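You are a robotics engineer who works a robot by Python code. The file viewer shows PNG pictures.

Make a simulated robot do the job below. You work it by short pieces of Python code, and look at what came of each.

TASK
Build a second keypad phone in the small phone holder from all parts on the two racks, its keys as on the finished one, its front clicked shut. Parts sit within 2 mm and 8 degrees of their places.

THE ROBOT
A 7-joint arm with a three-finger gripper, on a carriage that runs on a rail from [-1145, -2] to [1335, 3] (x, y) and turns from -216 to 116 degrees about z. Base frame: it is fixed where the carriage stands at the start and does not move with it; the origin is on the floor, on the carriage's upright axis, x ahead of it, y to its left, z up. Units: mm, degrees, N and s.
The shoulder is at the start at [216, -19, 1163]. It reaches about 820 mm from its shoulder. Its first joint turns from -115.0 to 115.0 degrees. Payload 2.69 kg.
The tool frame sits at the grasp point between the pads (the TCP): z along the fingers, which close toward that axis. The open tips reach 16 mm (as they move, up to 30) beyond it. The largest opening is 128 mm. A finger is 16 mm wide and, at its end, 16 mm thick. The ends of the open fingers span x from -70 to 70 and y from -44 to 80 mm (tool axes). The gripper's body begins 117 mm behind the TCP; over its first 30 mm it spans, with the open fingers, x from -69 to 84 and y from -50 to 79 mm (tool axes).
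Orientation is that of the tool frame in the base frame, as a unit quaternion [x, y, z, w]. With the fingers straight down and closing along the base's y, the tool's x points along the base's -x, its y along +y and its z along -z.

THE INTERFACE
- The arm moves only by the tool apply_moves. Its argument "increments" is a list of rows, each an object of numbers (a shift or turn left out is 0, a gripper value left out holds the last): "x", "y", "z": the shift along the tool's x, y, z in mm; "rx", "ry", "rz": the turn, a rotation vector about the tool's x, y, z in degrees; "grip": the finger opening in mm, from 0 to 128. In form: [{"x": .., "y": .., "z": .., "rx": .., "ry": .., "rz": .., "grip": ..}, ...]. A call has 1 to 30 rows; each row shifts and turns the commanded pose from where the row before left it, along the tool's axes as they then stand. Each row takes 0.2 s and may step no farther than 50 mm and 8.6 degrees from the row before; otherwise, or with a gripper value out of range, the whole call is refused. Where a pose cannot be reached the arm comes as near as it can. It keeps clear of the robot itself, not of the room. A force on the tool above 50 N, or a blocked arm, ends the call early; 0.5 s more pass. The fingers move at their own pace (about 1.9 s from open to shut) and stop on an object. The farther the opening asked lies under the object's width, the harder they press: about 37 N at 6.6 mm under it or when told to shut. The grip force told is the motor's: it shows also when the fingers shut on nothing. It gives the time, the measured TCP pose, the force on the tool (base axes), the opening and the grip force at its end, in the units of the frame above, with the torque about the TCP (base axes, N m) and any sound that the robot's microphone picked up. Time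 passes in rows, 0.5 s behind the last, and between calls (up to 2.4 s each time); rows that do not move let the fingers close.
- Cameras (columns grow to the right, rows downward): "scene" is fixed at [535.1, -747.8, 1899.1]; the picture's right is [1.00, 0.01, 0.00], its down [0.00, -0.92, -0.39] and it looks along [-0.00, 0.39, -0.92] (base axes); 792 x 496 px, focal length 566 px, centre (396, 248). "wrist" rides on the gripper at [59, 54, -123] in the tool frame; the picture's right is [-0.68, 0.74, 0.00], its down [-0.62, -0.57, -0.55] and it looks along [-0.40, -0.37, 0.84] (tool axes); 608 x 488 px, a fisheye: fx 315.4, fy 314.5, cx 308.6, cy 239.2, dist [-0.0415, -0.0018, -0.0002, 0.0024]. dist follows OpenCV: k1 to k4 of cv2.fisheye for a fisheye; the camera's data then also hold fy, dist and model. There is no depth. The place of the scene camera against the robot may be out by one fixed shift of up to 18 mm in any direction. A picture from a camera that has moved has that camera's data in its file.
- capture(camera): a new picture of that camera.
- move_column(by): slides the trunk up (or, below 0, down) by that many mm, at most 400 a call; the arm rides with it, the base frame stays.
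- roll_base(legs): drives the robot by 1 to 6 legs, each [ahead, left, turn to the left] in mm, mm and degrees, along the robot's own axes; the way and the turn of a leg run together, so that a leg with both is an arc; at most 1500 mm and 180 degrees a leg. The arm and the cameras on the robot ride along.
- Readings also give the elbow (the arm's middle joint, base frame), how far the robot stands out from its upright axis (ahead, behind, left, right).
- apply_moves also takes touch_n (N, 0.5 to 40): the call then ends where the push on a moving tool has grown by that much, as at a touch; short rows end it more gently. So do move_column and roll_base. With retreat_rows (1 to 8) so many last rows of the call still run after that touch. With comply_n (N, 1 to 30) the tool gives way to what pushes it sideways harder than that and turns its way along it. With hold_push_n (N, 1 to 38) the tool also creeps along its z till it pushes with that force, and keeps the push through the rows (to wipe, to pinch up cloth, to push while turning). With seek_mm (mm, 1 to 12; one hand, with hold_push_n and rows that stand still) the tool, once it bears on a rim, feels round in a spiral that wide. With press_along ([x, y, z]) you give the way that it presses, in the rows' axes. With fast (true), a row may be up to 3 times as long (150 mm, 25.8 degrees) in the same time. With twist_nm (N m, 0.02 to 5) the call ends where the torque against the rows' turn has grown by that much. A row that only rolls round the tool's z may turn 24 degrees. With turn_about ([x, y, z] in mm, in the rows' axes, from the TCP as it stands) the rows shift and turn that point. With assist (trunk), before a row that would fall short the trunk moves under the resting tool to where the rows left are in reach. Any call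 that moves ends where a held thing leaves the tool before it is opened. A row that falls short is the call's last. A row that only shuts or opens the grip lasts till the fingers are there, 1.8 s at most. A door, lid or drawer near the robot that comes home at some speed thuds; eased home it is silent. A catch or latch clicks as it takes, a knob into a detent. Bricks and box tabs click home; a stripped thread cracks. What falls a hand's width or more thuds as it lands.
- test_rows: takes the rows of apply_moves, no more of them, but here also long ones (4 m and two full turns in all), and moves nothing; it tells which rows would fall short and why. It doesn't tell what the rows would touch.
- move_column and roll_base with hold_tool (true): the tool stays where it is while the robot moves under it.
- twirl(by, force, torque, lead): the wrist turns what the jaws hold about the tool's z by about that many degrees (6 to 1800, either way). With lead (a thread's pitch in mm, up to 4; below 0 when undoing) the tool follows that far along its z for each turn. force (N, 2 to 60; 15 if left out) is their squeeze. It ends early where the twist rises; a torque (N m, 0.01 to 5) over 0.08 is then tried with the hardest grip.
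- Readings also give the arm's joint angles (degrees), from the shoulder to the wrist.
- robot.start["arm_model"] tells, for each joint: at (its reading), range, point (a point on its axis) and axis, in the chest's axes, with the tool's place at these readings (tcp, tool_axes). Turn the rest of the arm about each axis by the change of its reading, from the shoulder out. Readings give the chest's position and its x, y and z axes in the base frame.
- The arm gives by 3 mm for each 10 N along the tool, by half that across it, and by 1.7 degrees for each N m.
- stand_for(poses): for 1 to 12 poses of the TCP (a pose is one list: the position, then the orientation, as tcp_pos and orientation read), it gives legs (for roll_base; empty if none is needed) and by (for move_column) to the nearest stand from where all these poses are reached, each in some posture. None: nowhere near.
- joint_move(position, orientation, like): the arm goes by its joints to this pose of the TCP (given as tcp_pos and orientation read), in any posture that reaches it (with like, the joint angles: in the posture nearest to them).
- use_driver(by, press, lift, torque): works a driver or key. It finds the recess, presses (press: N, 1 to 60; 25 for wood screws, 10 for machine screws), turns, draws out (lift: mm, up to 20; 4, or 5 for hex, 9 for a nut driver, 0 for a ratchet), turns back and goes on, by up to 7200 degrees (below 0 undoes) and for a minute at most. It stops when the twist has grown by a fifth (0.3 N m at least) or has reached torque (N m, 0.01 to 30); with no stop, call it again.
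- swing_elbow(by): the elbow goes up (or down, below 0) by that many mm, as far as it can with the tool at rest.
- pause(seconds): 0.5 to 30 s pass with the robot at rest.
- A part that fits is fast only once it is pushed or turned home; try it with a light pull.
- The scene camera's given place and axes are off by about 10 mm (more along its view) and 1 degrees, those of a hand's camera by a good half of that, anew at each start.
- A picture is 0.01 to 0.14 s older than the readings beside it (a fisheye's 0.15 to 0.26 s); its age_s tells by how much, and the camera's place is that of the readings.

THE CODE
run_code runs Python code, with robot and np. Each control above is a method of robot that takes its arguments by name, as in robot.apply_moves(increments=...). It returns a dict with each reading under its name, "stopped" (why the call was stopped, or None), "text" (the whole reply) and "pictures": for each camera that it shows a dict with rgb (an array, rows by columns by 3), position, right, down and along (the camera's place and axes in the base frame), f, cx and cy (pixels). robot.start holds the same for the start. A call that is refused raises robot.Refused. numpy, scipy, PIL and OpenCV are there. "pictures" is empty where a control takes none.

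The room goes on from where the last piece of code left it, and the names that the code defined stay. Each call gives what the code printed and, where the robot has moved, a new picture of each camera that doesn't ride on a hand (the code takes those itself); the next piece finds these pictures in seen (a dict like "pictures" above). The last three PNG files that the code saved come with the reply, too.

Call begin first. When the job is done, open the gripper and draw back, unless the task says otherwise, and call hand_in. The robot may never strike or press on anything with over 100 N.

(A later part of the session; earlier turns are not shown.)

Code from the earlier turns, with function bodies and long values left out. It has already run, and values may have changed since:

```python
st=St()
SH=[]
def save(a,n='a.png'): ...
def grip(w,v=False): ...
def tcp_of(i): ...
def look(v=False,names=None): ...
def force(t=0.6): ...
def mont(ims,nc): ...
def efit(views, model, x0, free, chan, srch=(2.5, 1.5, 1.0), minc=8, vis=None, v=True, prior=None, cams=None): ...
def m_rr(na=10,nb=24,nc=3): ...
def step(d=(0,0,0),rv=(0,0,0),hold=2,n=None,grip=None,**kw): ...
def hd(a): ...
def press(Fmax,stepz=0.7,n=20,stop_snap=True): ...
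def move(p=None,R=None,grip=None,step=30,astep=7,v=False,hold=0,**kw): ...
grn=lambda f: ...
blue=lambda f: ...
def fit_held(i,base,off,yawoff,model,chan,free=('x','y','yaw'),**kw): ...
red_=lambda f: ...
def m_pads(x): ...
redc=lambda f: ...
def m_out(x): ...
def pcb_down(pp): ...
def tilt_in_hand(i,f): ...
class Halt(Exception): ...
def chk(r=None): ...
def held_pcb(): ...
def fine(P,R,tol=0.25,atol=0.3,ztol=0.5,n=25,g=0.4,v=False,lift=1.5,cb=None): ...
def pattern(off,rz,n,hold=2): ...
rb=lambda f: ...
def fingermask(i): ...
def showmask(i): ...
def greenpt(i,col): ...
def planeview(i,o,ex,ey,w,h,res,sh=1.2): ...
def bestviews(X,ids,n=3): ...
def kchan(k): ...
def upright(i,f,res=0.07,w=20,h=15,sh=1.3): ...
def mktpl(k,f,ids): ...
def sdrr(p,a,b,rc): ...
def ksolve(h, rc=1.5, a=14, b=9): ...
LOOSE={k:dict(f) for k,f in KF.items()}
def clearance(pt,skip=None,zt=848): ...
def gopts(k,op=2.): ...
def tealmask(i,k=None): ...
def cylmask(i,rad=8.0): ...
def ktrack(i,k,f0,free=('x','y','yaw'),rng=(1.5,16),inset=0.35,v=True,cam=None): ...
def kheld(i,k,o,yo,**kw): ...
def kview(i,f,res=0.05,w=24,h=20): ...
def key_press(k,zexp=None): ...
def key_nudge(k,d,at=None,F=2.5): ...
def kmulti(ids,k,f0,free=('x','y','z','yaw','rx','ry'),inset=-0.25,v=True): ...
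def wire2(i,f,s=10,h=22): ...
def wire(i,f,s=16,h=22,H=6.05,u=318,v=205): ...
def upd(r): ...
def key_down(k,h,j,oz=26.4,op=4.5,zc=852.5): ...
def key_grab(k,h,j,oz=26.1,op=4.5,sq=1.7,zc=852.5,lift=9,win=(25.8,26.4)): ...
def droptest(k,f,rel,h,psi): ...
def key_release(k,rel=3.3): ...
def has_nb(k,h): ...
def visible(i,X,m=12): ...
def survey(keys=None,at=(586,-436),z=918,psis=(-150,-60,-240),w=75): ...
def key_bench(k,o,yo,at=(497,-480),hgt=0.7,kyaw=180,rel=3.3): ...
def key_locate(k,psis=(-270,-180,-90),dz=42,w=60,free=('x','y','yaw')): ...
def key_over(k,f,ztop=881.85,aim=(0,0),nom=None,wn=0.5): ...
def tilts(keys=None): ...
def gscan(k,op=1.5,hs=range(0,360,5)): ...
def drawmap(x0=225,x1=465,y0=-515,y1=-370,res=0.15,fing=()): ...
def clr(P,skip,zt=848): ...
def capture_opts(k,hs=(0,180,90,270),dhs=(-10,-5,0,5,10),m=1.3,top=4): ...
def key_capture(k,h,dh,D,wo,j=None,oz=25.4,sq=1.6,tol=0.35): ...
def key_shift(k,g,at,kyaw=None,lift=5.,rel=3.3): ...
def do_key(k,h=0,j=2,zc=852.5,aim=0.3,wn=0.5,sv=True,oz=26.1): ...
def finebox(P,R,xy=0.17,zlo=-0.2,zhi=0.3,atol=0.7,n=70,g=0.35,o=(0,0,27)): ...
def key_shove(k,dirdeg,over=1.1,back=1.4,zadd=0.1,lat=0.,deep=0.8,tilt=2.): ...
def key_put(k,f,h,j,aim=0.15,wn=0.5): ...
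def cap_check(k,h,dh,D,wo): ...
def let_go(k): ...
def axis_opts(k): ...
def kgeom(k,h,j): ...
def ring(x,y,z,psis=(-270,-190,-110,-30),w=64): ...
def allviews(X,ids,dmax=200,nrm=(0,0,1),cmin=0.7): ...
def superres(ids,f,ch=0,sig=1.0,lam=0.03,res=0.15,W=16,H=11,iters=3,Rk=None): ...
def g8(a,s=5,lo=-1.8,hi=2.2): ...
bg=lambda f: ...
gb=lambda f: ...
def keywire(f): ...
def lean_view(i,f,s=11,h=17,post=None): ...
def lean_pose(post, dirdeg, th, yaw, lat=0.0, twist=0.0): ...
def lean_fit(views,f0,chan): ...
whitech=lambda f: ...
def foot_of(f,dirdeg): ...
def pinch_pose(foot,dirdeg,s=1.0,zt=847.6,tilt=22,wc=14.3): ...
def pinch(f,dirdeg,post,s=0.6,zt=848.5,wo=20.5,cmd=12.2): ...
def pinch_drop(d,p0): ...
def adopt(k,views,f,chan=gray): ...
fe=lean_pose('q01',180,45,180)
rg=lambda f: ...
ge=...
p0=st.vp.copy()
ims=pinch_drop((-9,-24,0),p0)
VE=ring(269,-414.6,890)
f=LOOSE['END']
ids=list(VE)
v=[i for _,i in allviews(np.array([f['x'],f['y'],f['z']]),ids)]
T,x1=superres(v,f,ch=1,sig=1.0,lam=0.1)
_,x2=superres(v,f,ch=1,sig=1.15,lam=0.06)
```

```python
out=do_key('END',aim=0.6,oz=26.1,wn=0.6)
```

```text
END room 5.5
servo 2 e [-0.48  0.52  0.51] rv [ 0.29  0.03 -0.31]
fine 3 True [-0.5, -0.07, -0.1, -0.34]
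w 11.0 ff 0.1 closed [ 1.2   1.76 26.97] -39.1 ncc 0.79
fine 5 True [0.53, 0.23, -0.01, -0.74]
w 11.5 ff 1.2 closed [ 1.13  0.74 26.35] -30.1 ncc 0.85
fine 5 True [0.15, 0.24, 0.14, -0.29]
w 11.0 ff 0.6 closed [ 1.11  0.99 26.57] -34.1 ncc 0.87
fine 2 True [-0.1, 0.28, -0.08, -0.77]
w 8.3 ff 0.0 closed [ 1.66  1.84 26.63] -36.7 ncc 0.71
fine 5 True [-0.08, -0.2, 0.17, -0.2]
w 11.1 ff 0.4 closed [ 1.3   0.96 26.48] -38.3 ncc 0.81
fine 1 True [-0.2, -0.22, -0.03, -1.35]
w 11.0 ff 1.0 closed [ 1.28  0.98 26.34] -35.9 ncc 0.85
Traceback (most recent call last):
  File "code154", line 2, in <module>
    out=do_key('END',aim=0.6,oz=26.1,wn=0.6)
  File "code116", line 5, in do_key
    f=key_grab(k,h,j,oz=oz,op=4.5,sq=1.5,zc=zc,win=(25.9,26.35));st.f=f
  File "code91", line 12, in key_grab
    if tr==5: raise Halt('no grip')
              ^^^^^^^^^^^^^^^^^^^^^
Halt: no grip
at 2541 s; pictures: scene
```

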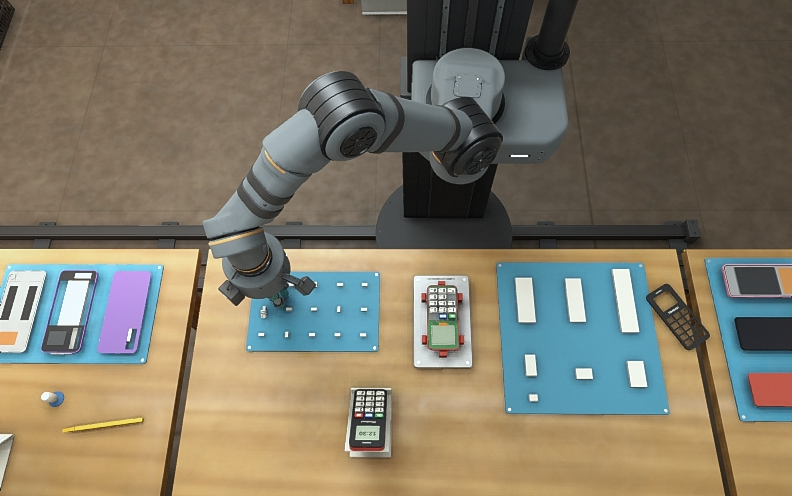

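```python
i=look();save(mont(st.kims+[wire(i,None,s=8)],3))
for q in range(i-30,i+1): print(q,SH[q]['tp'].round(2),tcp_of(q)[0].round(2),SH[q]['w'])
grip(17.3);force(0.5);step((0,0,9),n=5);chk()
save(mont(key_locate('END',psis=(-150,-240,-60)),3),'b.png')
```

```text
1553 [ 266.8 -416.5  876.8] [ 268.43 -415.43  877.54] 17.5
1554 [ 266.8 -416.4  876.6] [ 268.31 -415.21  877.34] 17.5
1555 [ 267.  -416.8  876.2] [ 268.44 -415.46  876.94] 17.5
1556 [ 268.3 -416.3  877.2] [ 268.59 -415.78  876.71] 17.5
1557 [ 268.3 -415.4  876.7] [ 268.8  -415.2   876.95] 11.5
1558 [ 268.9 -416.   878.6] [ 268.96 -415.01  877.55] 16.6
1559 [ 268.9 -416.   878.6] [ 268.98 -415.01  877.63] 16.6
1560 [ 269.3 -417.7  875.5] [ 269.93 -416.43  876.65] 17.2
1561 [ 270.5 -417.4  875.4] [ 270.68 -416.33  876.2 ] 17.2
1562 [ 270.6 -417.5  875.3] [ 270.77 -416.39  876.06] 17.2
1563 [ 269.6 -417.6  876.6] [ 270.31 -417.03  876.39] 17.2
1564 [ 269.7 -417.6  876.6] [ 270.24 -416.64  876.56] 17.2
1565 [ 270.8 -417.7  876.2] [ 270.08 -416.48  877.17] 11.0
1566 [ 270.6 -416.6  877. ] [ 270.04 -416.4   876.52] 17.7
1567 [ 270.6 -416.6  877. ] [ 270.05 -416.38  876.53] 17.7
1568 [ 270.6 -416.4  877.1] [ 270.02 -416.19  876.62] 17.2
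1569 [ 271.7 -418.7  875.9] [ 270.98 -417.18  876.78] 17.2
1570 [ 270.5 -417.   877.2] [ 270.62 -416.2   877.23] 8.3
1571 [ 269.2 -415.4  877.7] [ 269.8  -415.95  878.13] 17.5
1572 [ 269.2 -415.4  877.7] [ 269.8  -415.95  878.09] 17.5
1573 [ 274.1 -422.2  876.5] [ 273.18 -421.11  876.38] 17.9
1574 [ 273.6 -421.6  876.3] [ 273.63 -420.67  875.97] 17.9
1575 [ 273.6 -421.7  876.3] [ 273.5  -420.71  875.92] 17.9
1576 [ 273.2 -421.5  876.7] [ 273.16 -420.49  876.43] 17.8
1577 [ 273.1 -420.7  876.4] [ 272.74 -420.39  876.53] 17.8
1578 [ 272.8 -420.4  876.9] [ 272.36 -420.09  877.08] 11.1
1579 [ 272.8 -420.4  876.3] [ 272.35 -420.14  876.57] 17.2
1580 [ 272.8 -420.4  876.3] [ 272.35 -420.13  876.56] 17.2
1581 [ 273.9 -420.4  876. ] [ 273.51 -420.14  876.73] 17.2
1582 [ 273.9 -420.3  876.3] [ 273.34 -419.93  876.94] 11.0
1583 [ 273.9 -420.3  876.3] [ 273.33 -419.94  876.93] 11.0
END {'x': 274.65, 'y': -421.74, 'z': 850.6, 'yaw': 166.24, 'rx': 0.0, 'ry': 0.0, 'ncc': 0.95}
at 2555 s; pictures: scene, a.png, b.png
```

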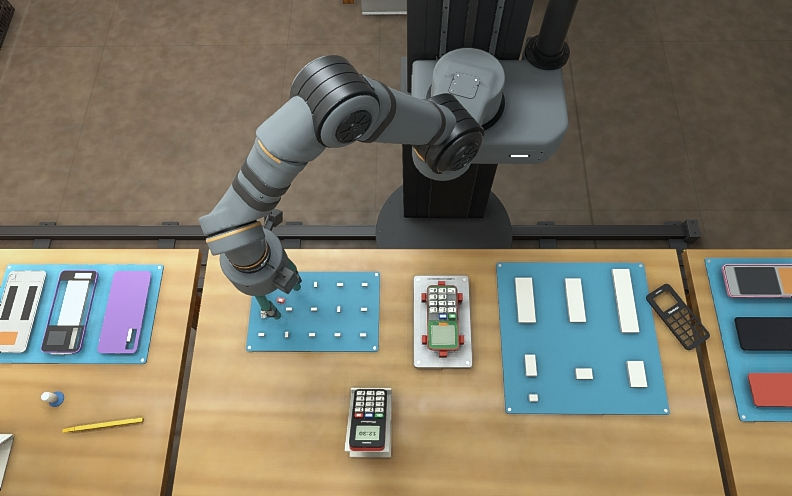

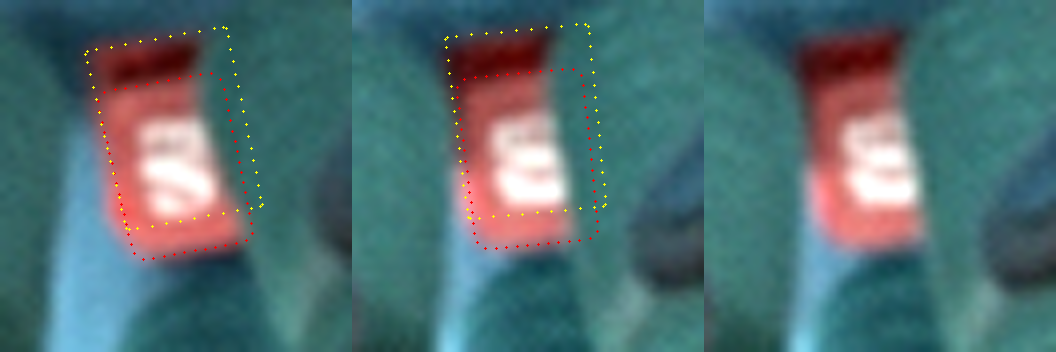

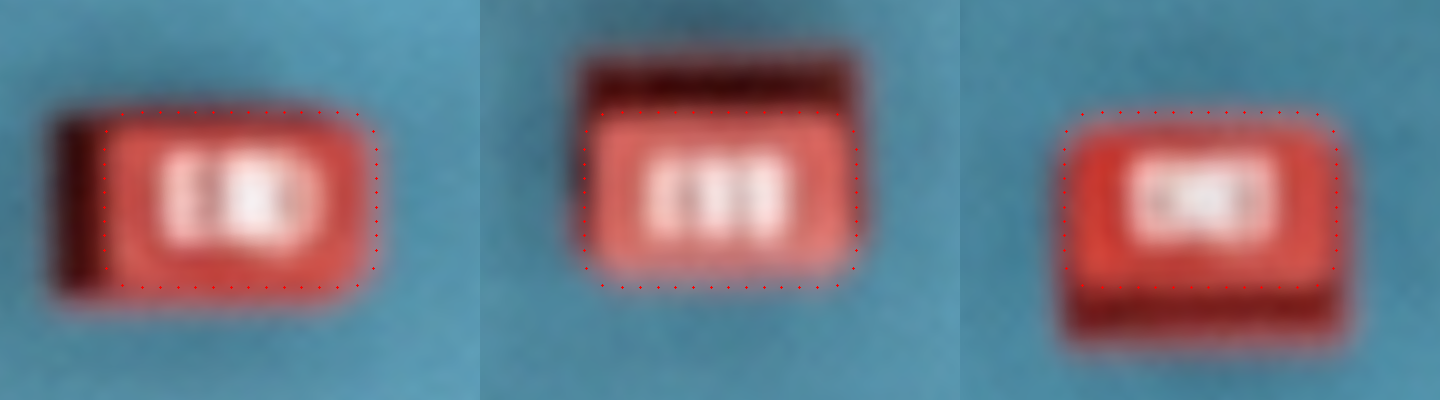

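```python
print(gopts('END'));axis_opts('END')
```

```text
{90: np.float64(7.9), 270: np.float64(-5.5), 0: np.float64(0.6), 180: np.float64(3.7)}
END 0 [0.7, -0.6, -1.8, -3.1, -4.3, -5.6, -6.8, -7.6, -8.3, -9.0, -9.8, -10.5, -10.8]
END 180 [3.8, 3.8, 3.8, 3.0, 1.4, -0.3, -1.9, -3.6, -5.3, -6.9, -8.6, -10.3, -10.9]
at 2555 s; pictures: none, as the robot has not moved
```

```python
g=key_capture('END',180,0,hd(LOOSE['END']['yaw'])[:2]*0.8,19.5,j=1,oz=24.8)
save(mont(st.kims,2),'c.png')
if not(11.5<st.w<13.3 and 1.8<st.r['finger_force']<9): raise Halt('grip')
g=key_shift('END',g,(410,-465),kyaw=180,lift=11.5)
save(mont(st.kims,4),'c.png')
ims=key_locate('END',psis=(-240,-60,-150))
out=do_key('END',aim=0.6,oz=26.0,wn=0.6)
```

```text
servo 5 e [-0.49  0.41  0.3 ] rv [-0.13 -0.15  0.16]
END 1592 xyz [ 274.58 -422.14  850.6 ] yaw 171.5 ncc 0.817 n 597 hand [ 0.25  0.39 32.39] yo 35.4
fine 10 True [-0.35, -0.19, -0.06, 0.06]
END 1604 xyz [ 274.02 -422.11  850.6 ] yaw 173.0 ncc 0.586 n 342 hand [ 0.14  1.16 24.8 ] yo 36.8
j 1 w 12.3 ff 4.2 F [0.39 0.24 0.03]
key top above rest 0.47 stopped in row 23: the force on the tool changed by as much as was asked; the commanded pose now lies on the row's line, as far along as the tool got
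END 1608 xyz [ 409.69 -462.03  850.6 ] yaw 176.4 ncc 0.915 n 650 hand [-0.68  0.78 34.85] yo 33.2
END {'x': 409.41, 'y': -461.87, 'z': 850.6, 'yaw': 173.84, 'rx': 0.0, 'ry': 0.0, 'ncc': 0.95}
END room 5.6
servo 2 e [ 0.18 -0.44 -0.53] rv [ 0.02 -0.18 -0.21]
fine 9 True [-0.29, -0.02, 0.12, -0.16]
w 12.4 ff 3.8 closed [ 0.65  0.1  25.75] -31.9 ncc 0.94
fine 3 True [-0.05, -0.08, 0.1, -0.12]
w 12.3 ff 3.1 closed [ 0.71  0.08 25.89] -32.0 ncc 0.93
fine 0 True [0.05, 0.17, 0.07, -0.33]
w 12.1 ff 4.0 closed [ 0.72  0.13 25.91] -31.8 ncc 0.93
END 1635 xyz [ 409.38 -461.68  859.93] yaw -186.0 ncc 0.904 n 493 hand [ 0.74  0.22 25.91] yo -30.0
neighbours ['3', '6', '2'] ztop 882.0423229095446
servo 2 e [-0.69  0.3   0.62] rv [0.17 0.17 0.06]
END 1638 xyz [ 569.24 -461.77  884.43] yaw -180.6 ncc 0.826 n 492 hand [ 0.99  0.39 25.91] yo -30.8
finebox 40 True [ 0.04 -0.08  0.41] [0.12 0.1  0.21]
END 1679 xyz [ 568.49 -461.43  882.45] yaw -182.2 ncc 0.833 n 498 hand [ 1.04  0.38 25.91] yo -32.5
err meas [-0.43 -0.13] -2.3 blend [ -0.56  -0.08 882.45]
END 1681 xyz [ 569.05 -461.22  879.75] yaw 179.9 ncc 0.971 n 650 hand [ 1.66 -0.18 34.56] yo -30.4
landed err [0.12 0.09] -0.2
3     3 d [ 0.01 -0.04 -0.04] dyaw -1.9 ncc 0.88
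1     3 d [ 0.2  -0.18  0.04] dyaw -0.8 ncc 0.94
#     3 d [0.03 0.22 0.03] dyaw 0.9 ncc 0.90
6     3 d [-0.2  -0.06 -0.14] dyaw -0.3 ncc 0.87
*     3 d [0.14 0.22 0.06] dyaw -0.1 ncc 0.94
4     3 d [-0.21 -0.06  0.07] dyaw 1.0 ncc 0.94
5     3 d [ 0.24 -0.25 -0.02] dyaw -2.0 ncc 0.93
2     3 d [-0.02  0.1   0.01] dyaw 0.0 ncc 0.91
8     3 d [ 0.13  0.02 -0.01] dyaw -1.4 ncc 0.93
0     3 d [0.35 0.1  0.02] dyaw 0.3 ncc 0.92
MENU  3 d [ 0.06  0.19 -0.03] dyaw 1.0 ncc 0.97
CALL  3 d [0.33 0.24 0.04] dyaw 1.2 ncc 0.96
9     3 d [ 0.16 -0.1  -0.19] dyaw 0.6 ncc 0.86
END   3 d [0.11 0.02 0.23] dyaw 0.6 ncc 0.95
at 2696 s; pictures: scene, c.png, a.png, b.png
```

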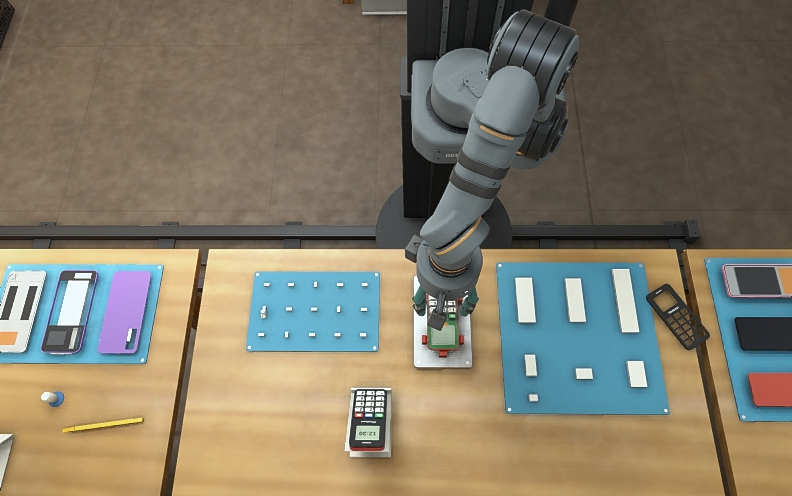

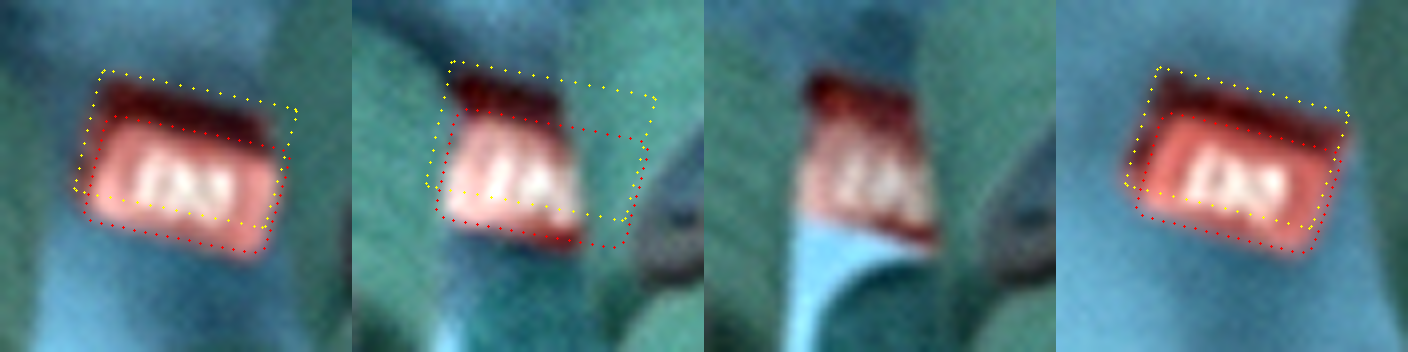

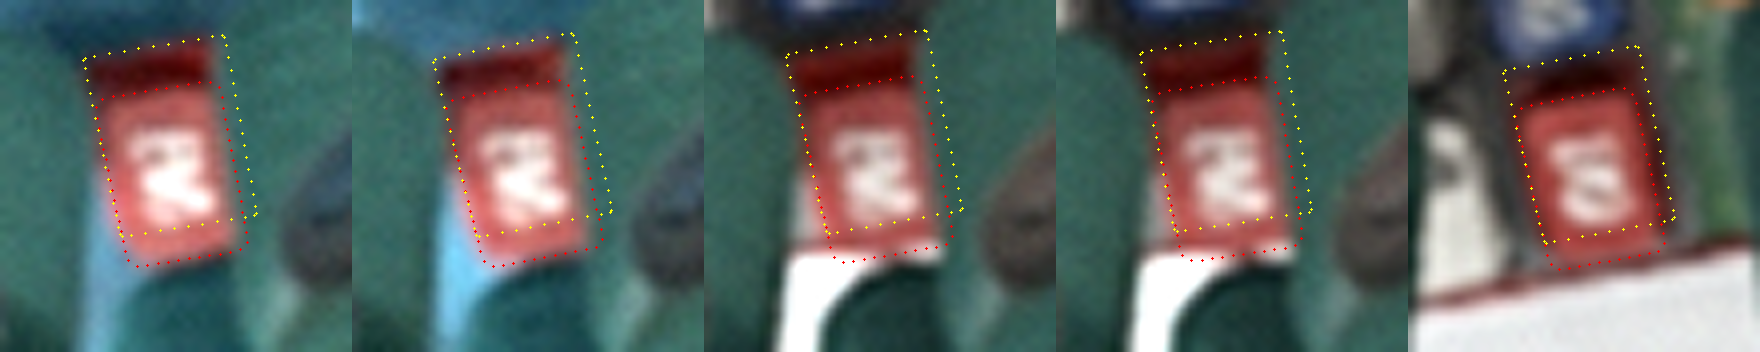

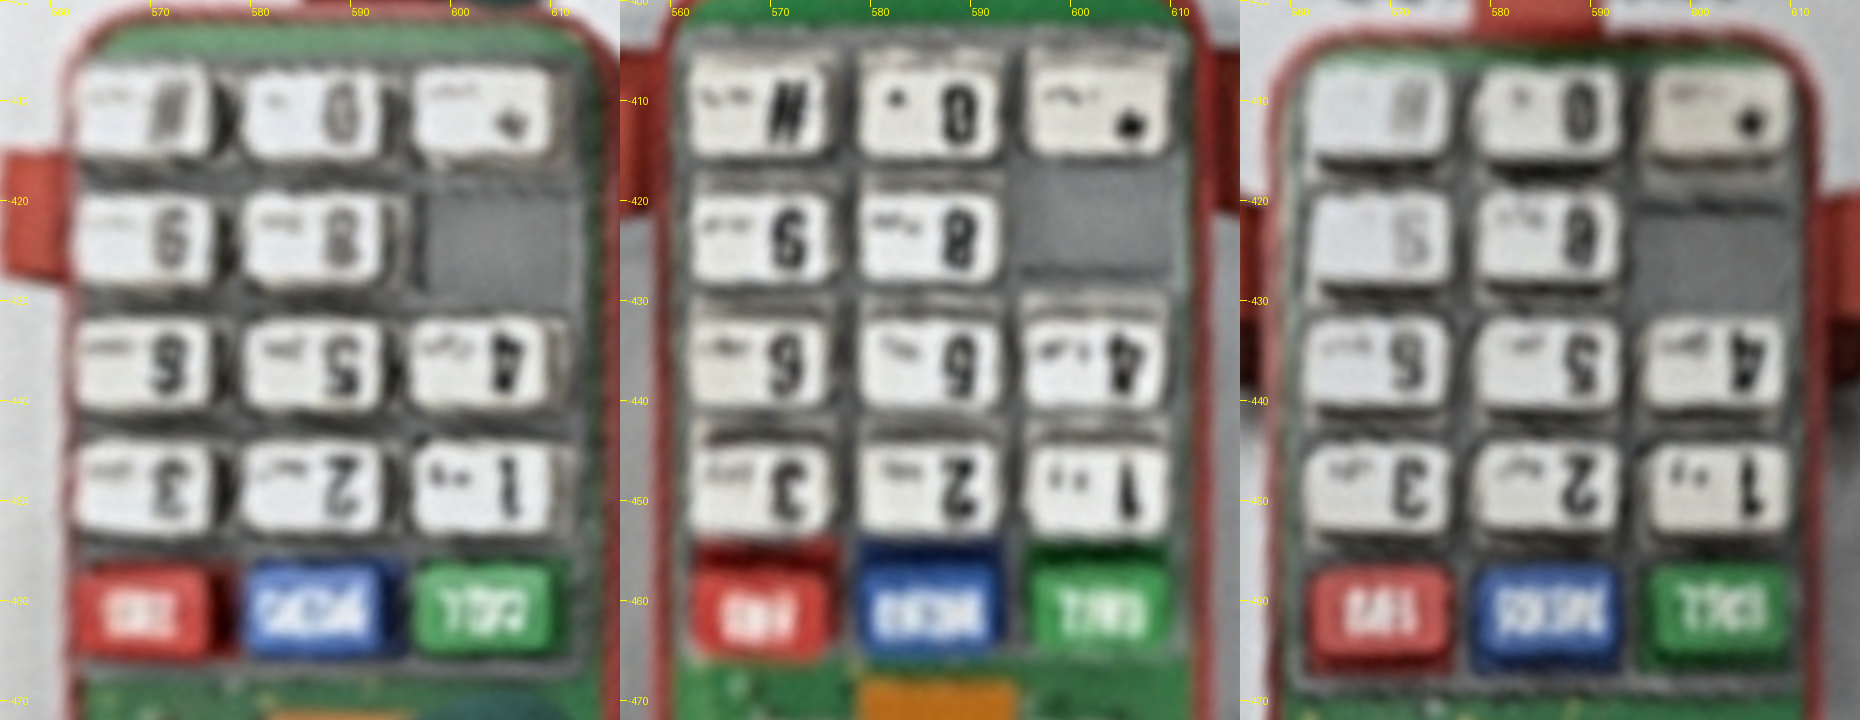

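```python
V7=ring(245,-452,896,psis=(-240,-180,-120,-60,-5))
f7=lean_pose('q10',270,48,270);print(f7)
g7=lean_fit(V7,f7,whitech)
print(foot_of(g7,270))
save(np.hstack([lean_view(i,g7,post='q10') for i in V7]))
```

```text
{'x': np.float64(245.0288434646207), 'y': np.float64(-452.66176366200693), 'z': np.float64(854.1218263595516), 'yaw': 270.0, 'rx': 0, 'ry': 48}
{'x': 244.76, 'y': -453.24, 'z': 853.95, 'yaw': 268.45, 'rx': 0.0, 'ry': 46.93, 'a': 13.6, 'b': 8.75, 'r': 1.3, '_n': 76.0, '_mad': 0.1}
[ 244.74 -453.94  844.34]
at 2712 s; pictures: scene, a.png
```

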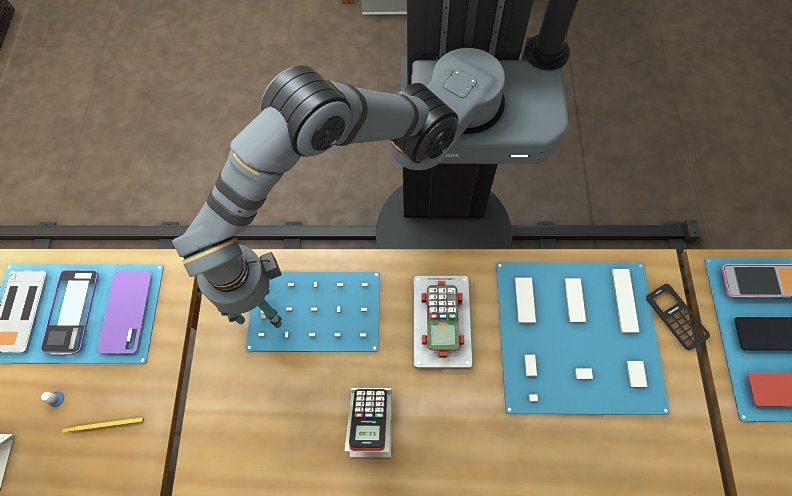

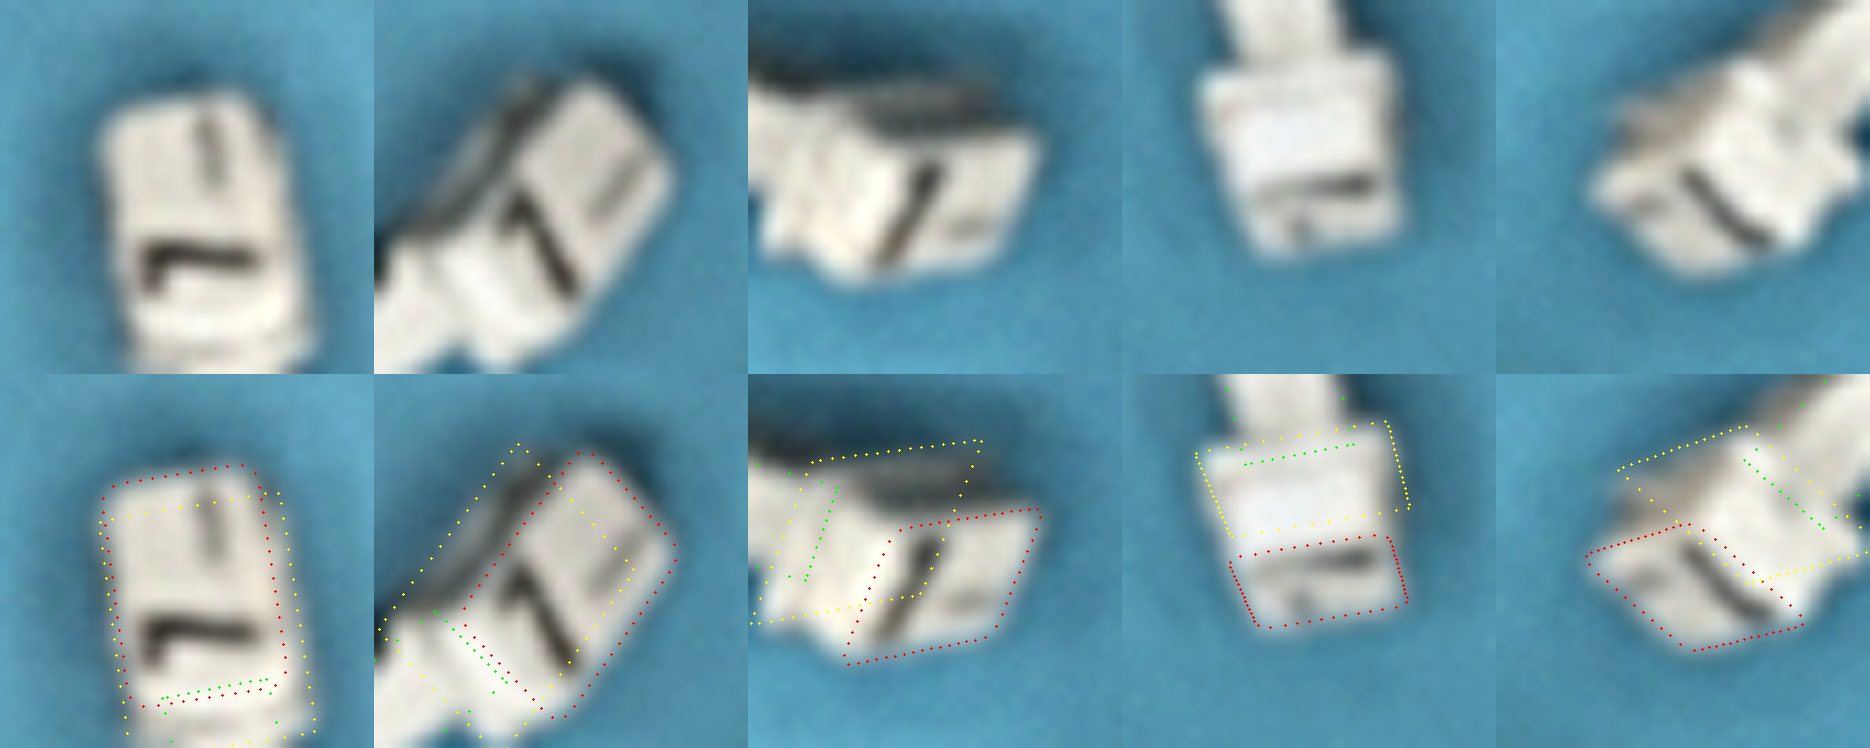

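```python
pinch(g7,270,'q10',s=0.5)
save(np.hstack(st.kims),'c.png')
if not(12.6<st.w<15.2 and 2<st.r['finger_force']<12): raise Halt('pinch')
look();p0=st.vp.copy()
step((0,0,1.7),n=2);chk();i=look();print(st.vp-p0)
step((0,-9,0.3),n=9);chk();force(0.5);i=look();print(st.vp-p0,st.w,st.r['finger_force'])
ims=pinch_drop((24,-9,0),p0)
save(mont(ims,4))
V7=ring(269,-465,890,psis=(-30,-110,-190,-270))
f=dict(x=269,y=-465,z=850.6,yaw=270)
save(mont([kview(i,f) for i in V7],4),'b.png')
```

```text
servo 4 e [0.24 0.63 0.29] rv [ 0.28  0.01 -0.29]
nloc 95
servo 3 e [-0.34  0.61 -0.15] rv [ 0.3   0.01 -0.33]
finebox 2 True [-0.16  0.25 -0.23] [ 0.28 -0.02 -0.28]
w 14.2 ff 5.2 [ 0.4  -0.29 -0.25]
[-0.06 -0.84  1.7 ]
[ 0.53 -8.88  2.09] 14.2 5.9
[ 24.48 -19.29   3.7 ]
dz -0.2431289607349072 stopped in row 11: the force on the tool changed by as much as was asked; the commanded pose now lies on the row's line, as far along as the tool got
at 2760 s; pictures: scene, c.png, a.png, b.png
```

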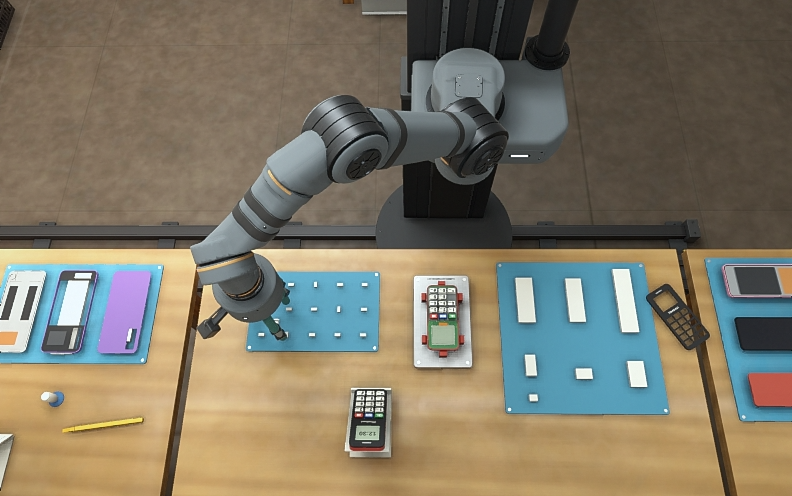

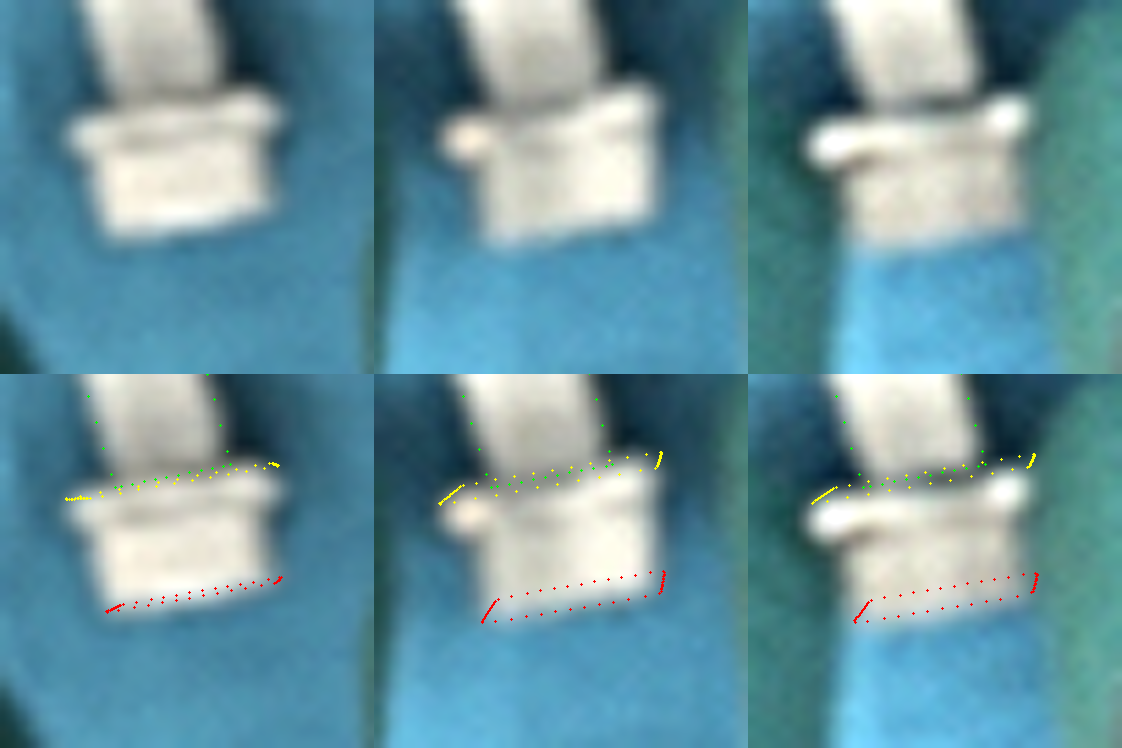

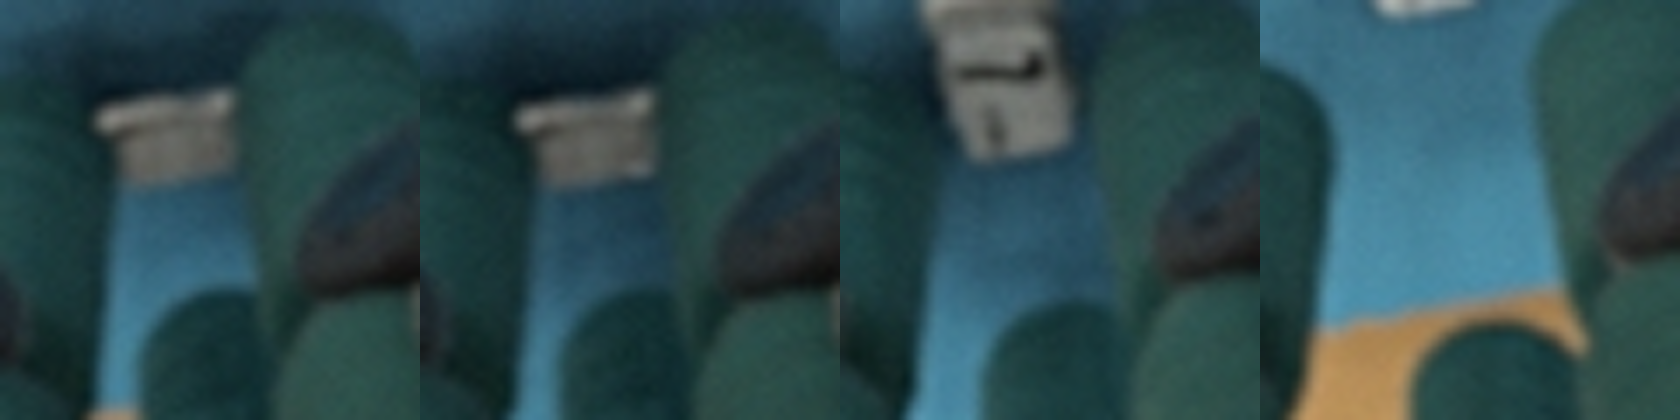

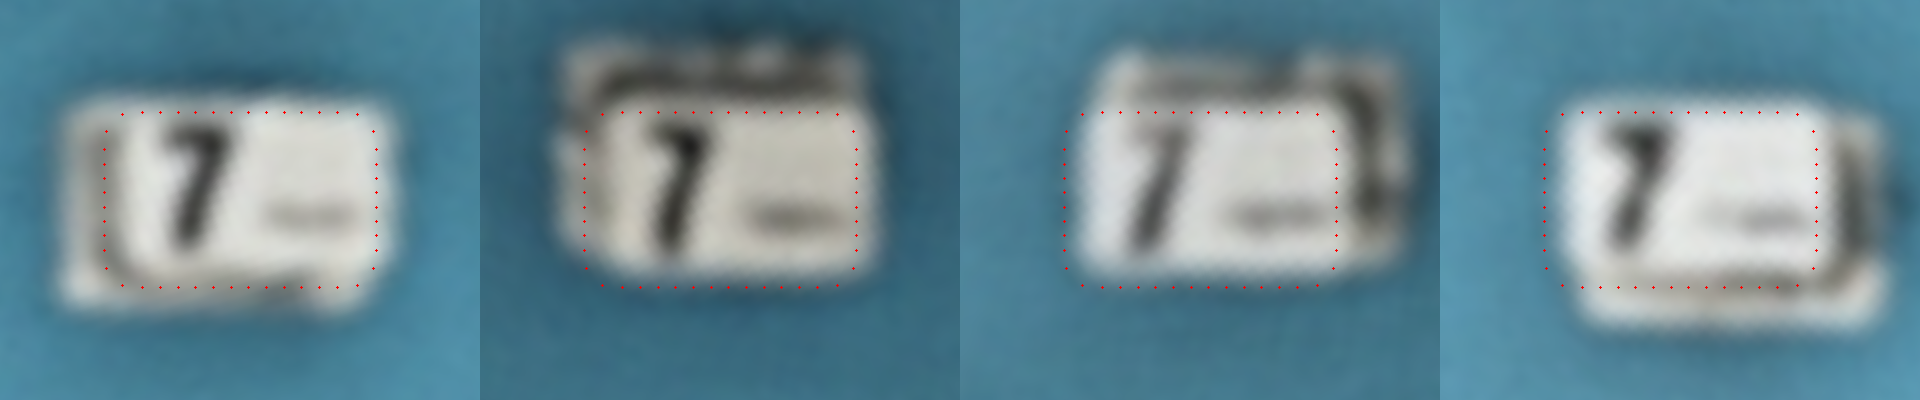

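```python
adopt('7',V7,dict(x=269.6,y=-465.9,z=850.6,yaw=270))
g=key_capture('7',0,0,hd(LOOSE['7']['yaw']+180)[:2]*0.8,19.5,j=2,oz=24.8)
save(mont(st.kims,2),'c.png')
if not(11.5<st.w<13.3 and 1.8<st.r['finger_force']<9): raise Halt('grip')
g=key_shift('7',g,(410,-466),kyaw=180,lift=7)
save(mont(st.kims,4),'c.png')
out=do_key('7',aim=0.6,oz=26.1)
```

```text
{'x': 269.66, 'y': -465.87, 'z': 850.6, 'yaw': 269.67, 'a': 13.6, 'b': 8.75, 'r': 1.5, '_n': 62.0, '_mad': 0.1}
{90: np.float64(3.1), 270: np.float64(2.7), 0: np.float64(6.1), 180: np.float64(4.7)}
servo 4 e [-0.01  0.28  0.47] rv [ 0.12 -0.13  0.27]
7 1718 xyz [ 269.66 -465.89  850.6 ] yaw 270.8 ncc 0.953 n 650 hand [ 0.51  0.24 32.22] yo -28.6
fine 3 True [-0.45, 0.08, 0.2, 0.29]
7 1723 xyz [ 269.8  -465.15  850.6 ] yaw 268.3 ncc 0.905 n 521 hand [ 1.08  0.24 24.67] yo -31.1
j 2 w 12.3 ff 2.8 F [ 0.29  0.21 -0.08]
key top above rest 0.43 None
7 1727 xyz [ 410.   -463.69  850.6 ] yaw -182.3 ncc 0.945 n 650 hand [ 0.74  0.01 33.45] yo -33.7
7 room 6.4
servo 2 e [-0.03  0.23 -0.43] rv [-0.13 -0.03 -0.19]
fine 2 True [0.17, -0.14, 0.17, -0.22]
w 12.2 ff 3.5 closed [ 0.71  0.3  25.99] -31.3 ncc 0.86
7 1735 xyz [ 410.05 -464.08  859.05] yaw -183.3 ncc 0.865 n 494 hand [ 0.72  0.31 25.99] yo -31.2
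neighbours ['1', '*', '4', '8'] ztop 881.9597070475891
servo 1 e [ 0.11 -0.41 -0.96] rv [-0.25 -0.33  0.38]
7 1737 xyz [ 601.91 -423.3   885.92] yaw -180.8 ncc 0.927 n 495 hand [ 0.75  0.32 25.99] yo -31.3
finebox 28 True [-0.05  0.05  0.2 ] [-0.15 -0.28  0.46]
7 1766 xyz [ 602.14 -423.77  882.15] yaw -180.6 ncc 0.912 n 497 hand [ 0.79  0.32 25.99] yo -31.0
err meas [-0.7  -0.04] -0.7 blend [ -0.64   0.04 882.15]
7 1768 xyz [ 602.82 -423.61  879.75] yaw 182.1 ncc 0.943 n 650 hand [ 0.75  0.51 35.58] yo -28.4
landed err [-0.02  0.12] 2.0
3     3 d [-0.02 -0.07  0.04] dyaw -1.4 ncc 0.88
1     3 d [ 0.16 -0.17  0.16] dyaw -0.8 ncc 0.94
#     3 d [0.1  0.17 0.09] dyaw 1.0 ncc 0.91
6     3 d [-0.23 -0.03 -0.03] dyaw -0.2 ncc 0.88
*     3 d [0.14 0.24 0.15] dyaw -0.9 ncc 0.92
4     3 d [-0.24 -0.11  0.2 ] dyaw 0.8 ncc 0.96
5     3 d [ 0.24 -0.23  0.13] dyaw -1.7 ncc 0.94
2     3 d [-0.03  0.09  0.12] dyaw 0.2 ncc 0.92
8     3 d [0.12 0.08 0.14] dyaw -1.8 ncc 0.93
0     3 d [0.35 0.03 0.16] dyaw 0.6 ncc 0.93
MENU  3 d [0.05 0.26 0.1 ] dyaw 1.1 ncc 0.97
CALL  2 d [0.21 0.31 0.3 ] dyaw 0.4 ncc 0.97
9     3 d [ 0.17 -0.12 -0.05] dyaw 0.8 ncc 0.87
END   3 d [0.13 0.08 0.01] dyaw -0.6 ncc 0.95
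7     3 d [ 0.37 -0.08  0.82] dyaw 0.1 ncc 0.92
at 2858 s; pictures: scene, c.png, a.png, b.png
```

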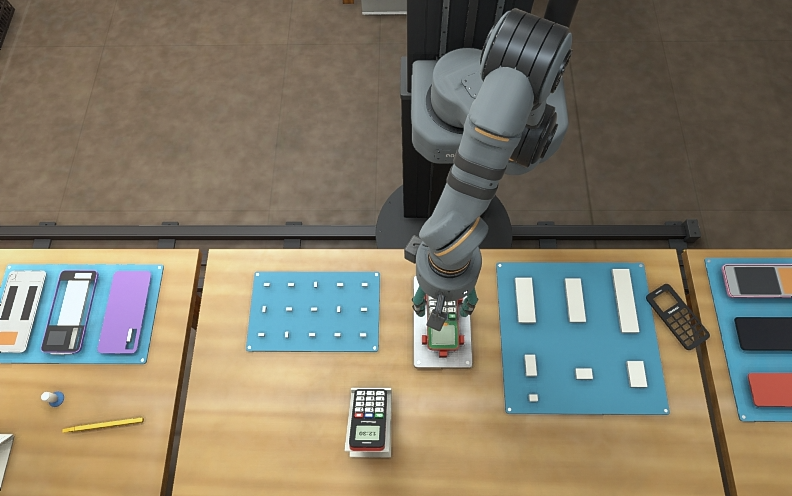

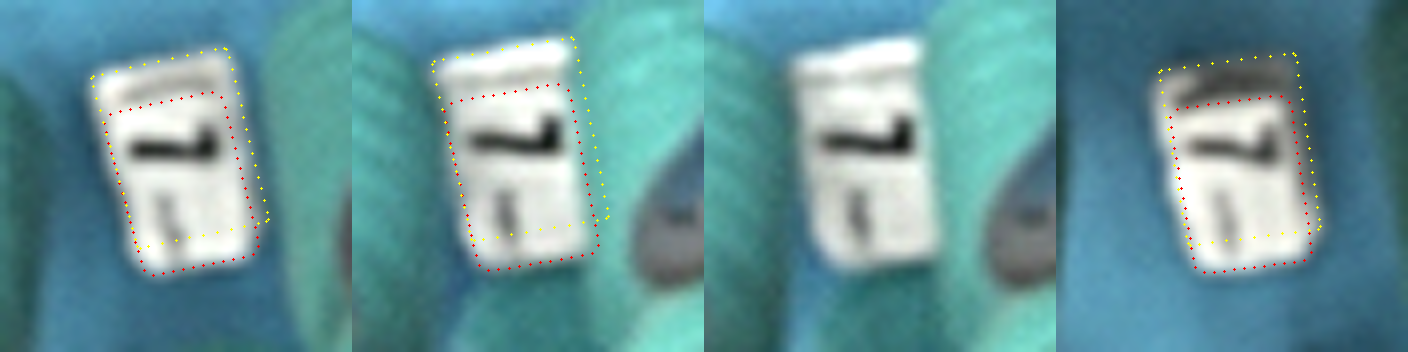

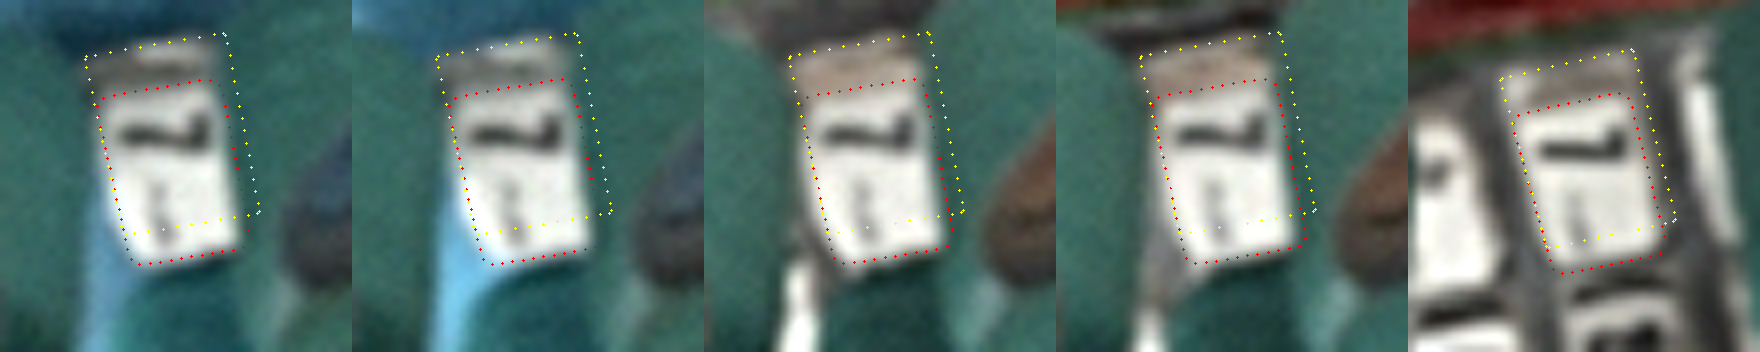

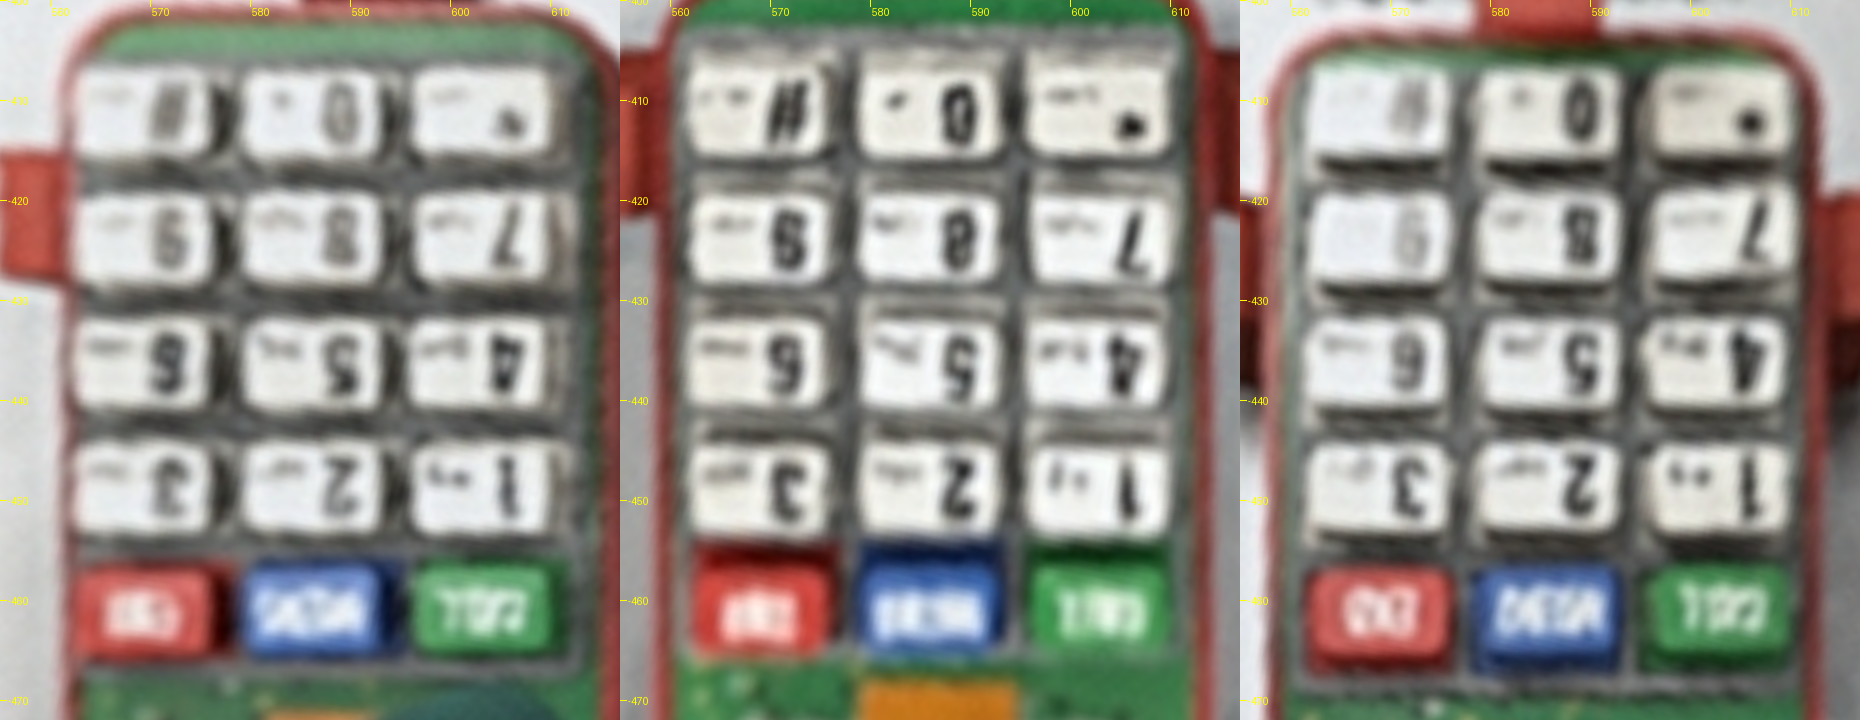

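```python
key_shove('7',0)
save(mont(st.kims,3))
out=survey(psis=(-150,-60,-240),w=85,z=914)
```

```text
over [] psi -90 T [ 588.95 -424.13  909.66]
servo 1 e [-0.23 -0.26  0.7 ] rv [-0.18  0.14  0.05]
finebox 12 True [-0.25  0.26  0.38] [-0.12  0.08  0.07]
w 41.1 ff 0.1 [-0.09, -0.45, -0.19]
3     3 d [-0.01 -0.08  0.12] dyaw -1.8 ncc 0.88
1     3 d [ 0.17 -0.15  0.08] dyaw -0.5 ncc 0.94
#     3 d [0.06 0.14 0.17] dyaw 0.7 ncc 0.89
6     3 d [-0.22 -0.11  0.  ] dyaw 0.2 ncc 0.86
*     3 d [0.15 0.21 0.1 ] dyaw -1.0 ncc 0.95
4     3 d [-0.19 -0.05  0.17] dyaw 1.0 ncc 0.96
5     3 d [ 0.22 -0.27  0.12] dyaw -1.9 ncc 0.93
2     3 d [-0.02  0.09  0.09] dyaw 0.5 ncc 0.90
8     3 d [0.11 0.1  0.12] dyaw -1.8 ncc 0.93
0     3 d [0.38 0.09 0.14] dyaw 0.0 ncc 0.92
MENU  3 d [0.06 0.22 0.06] dyaw 0.7 ncc 0.97
CALL  3 d [0.27 0.22 0.2 ] dyaw 1.1 ncc 0.97
9     3 d [ 0.1  -0.14 -0.07] dyaw 0.4 ncc 0.85
END   3 d [ 0.15 -0.01  0.08] dyaw 0.2 ncc 0.96
7     3 d [-0.3  -0.06  0.12] dyaw -0.1 ncc 0.94
at 2893 s; pictures: scene, a.png, b.png
```

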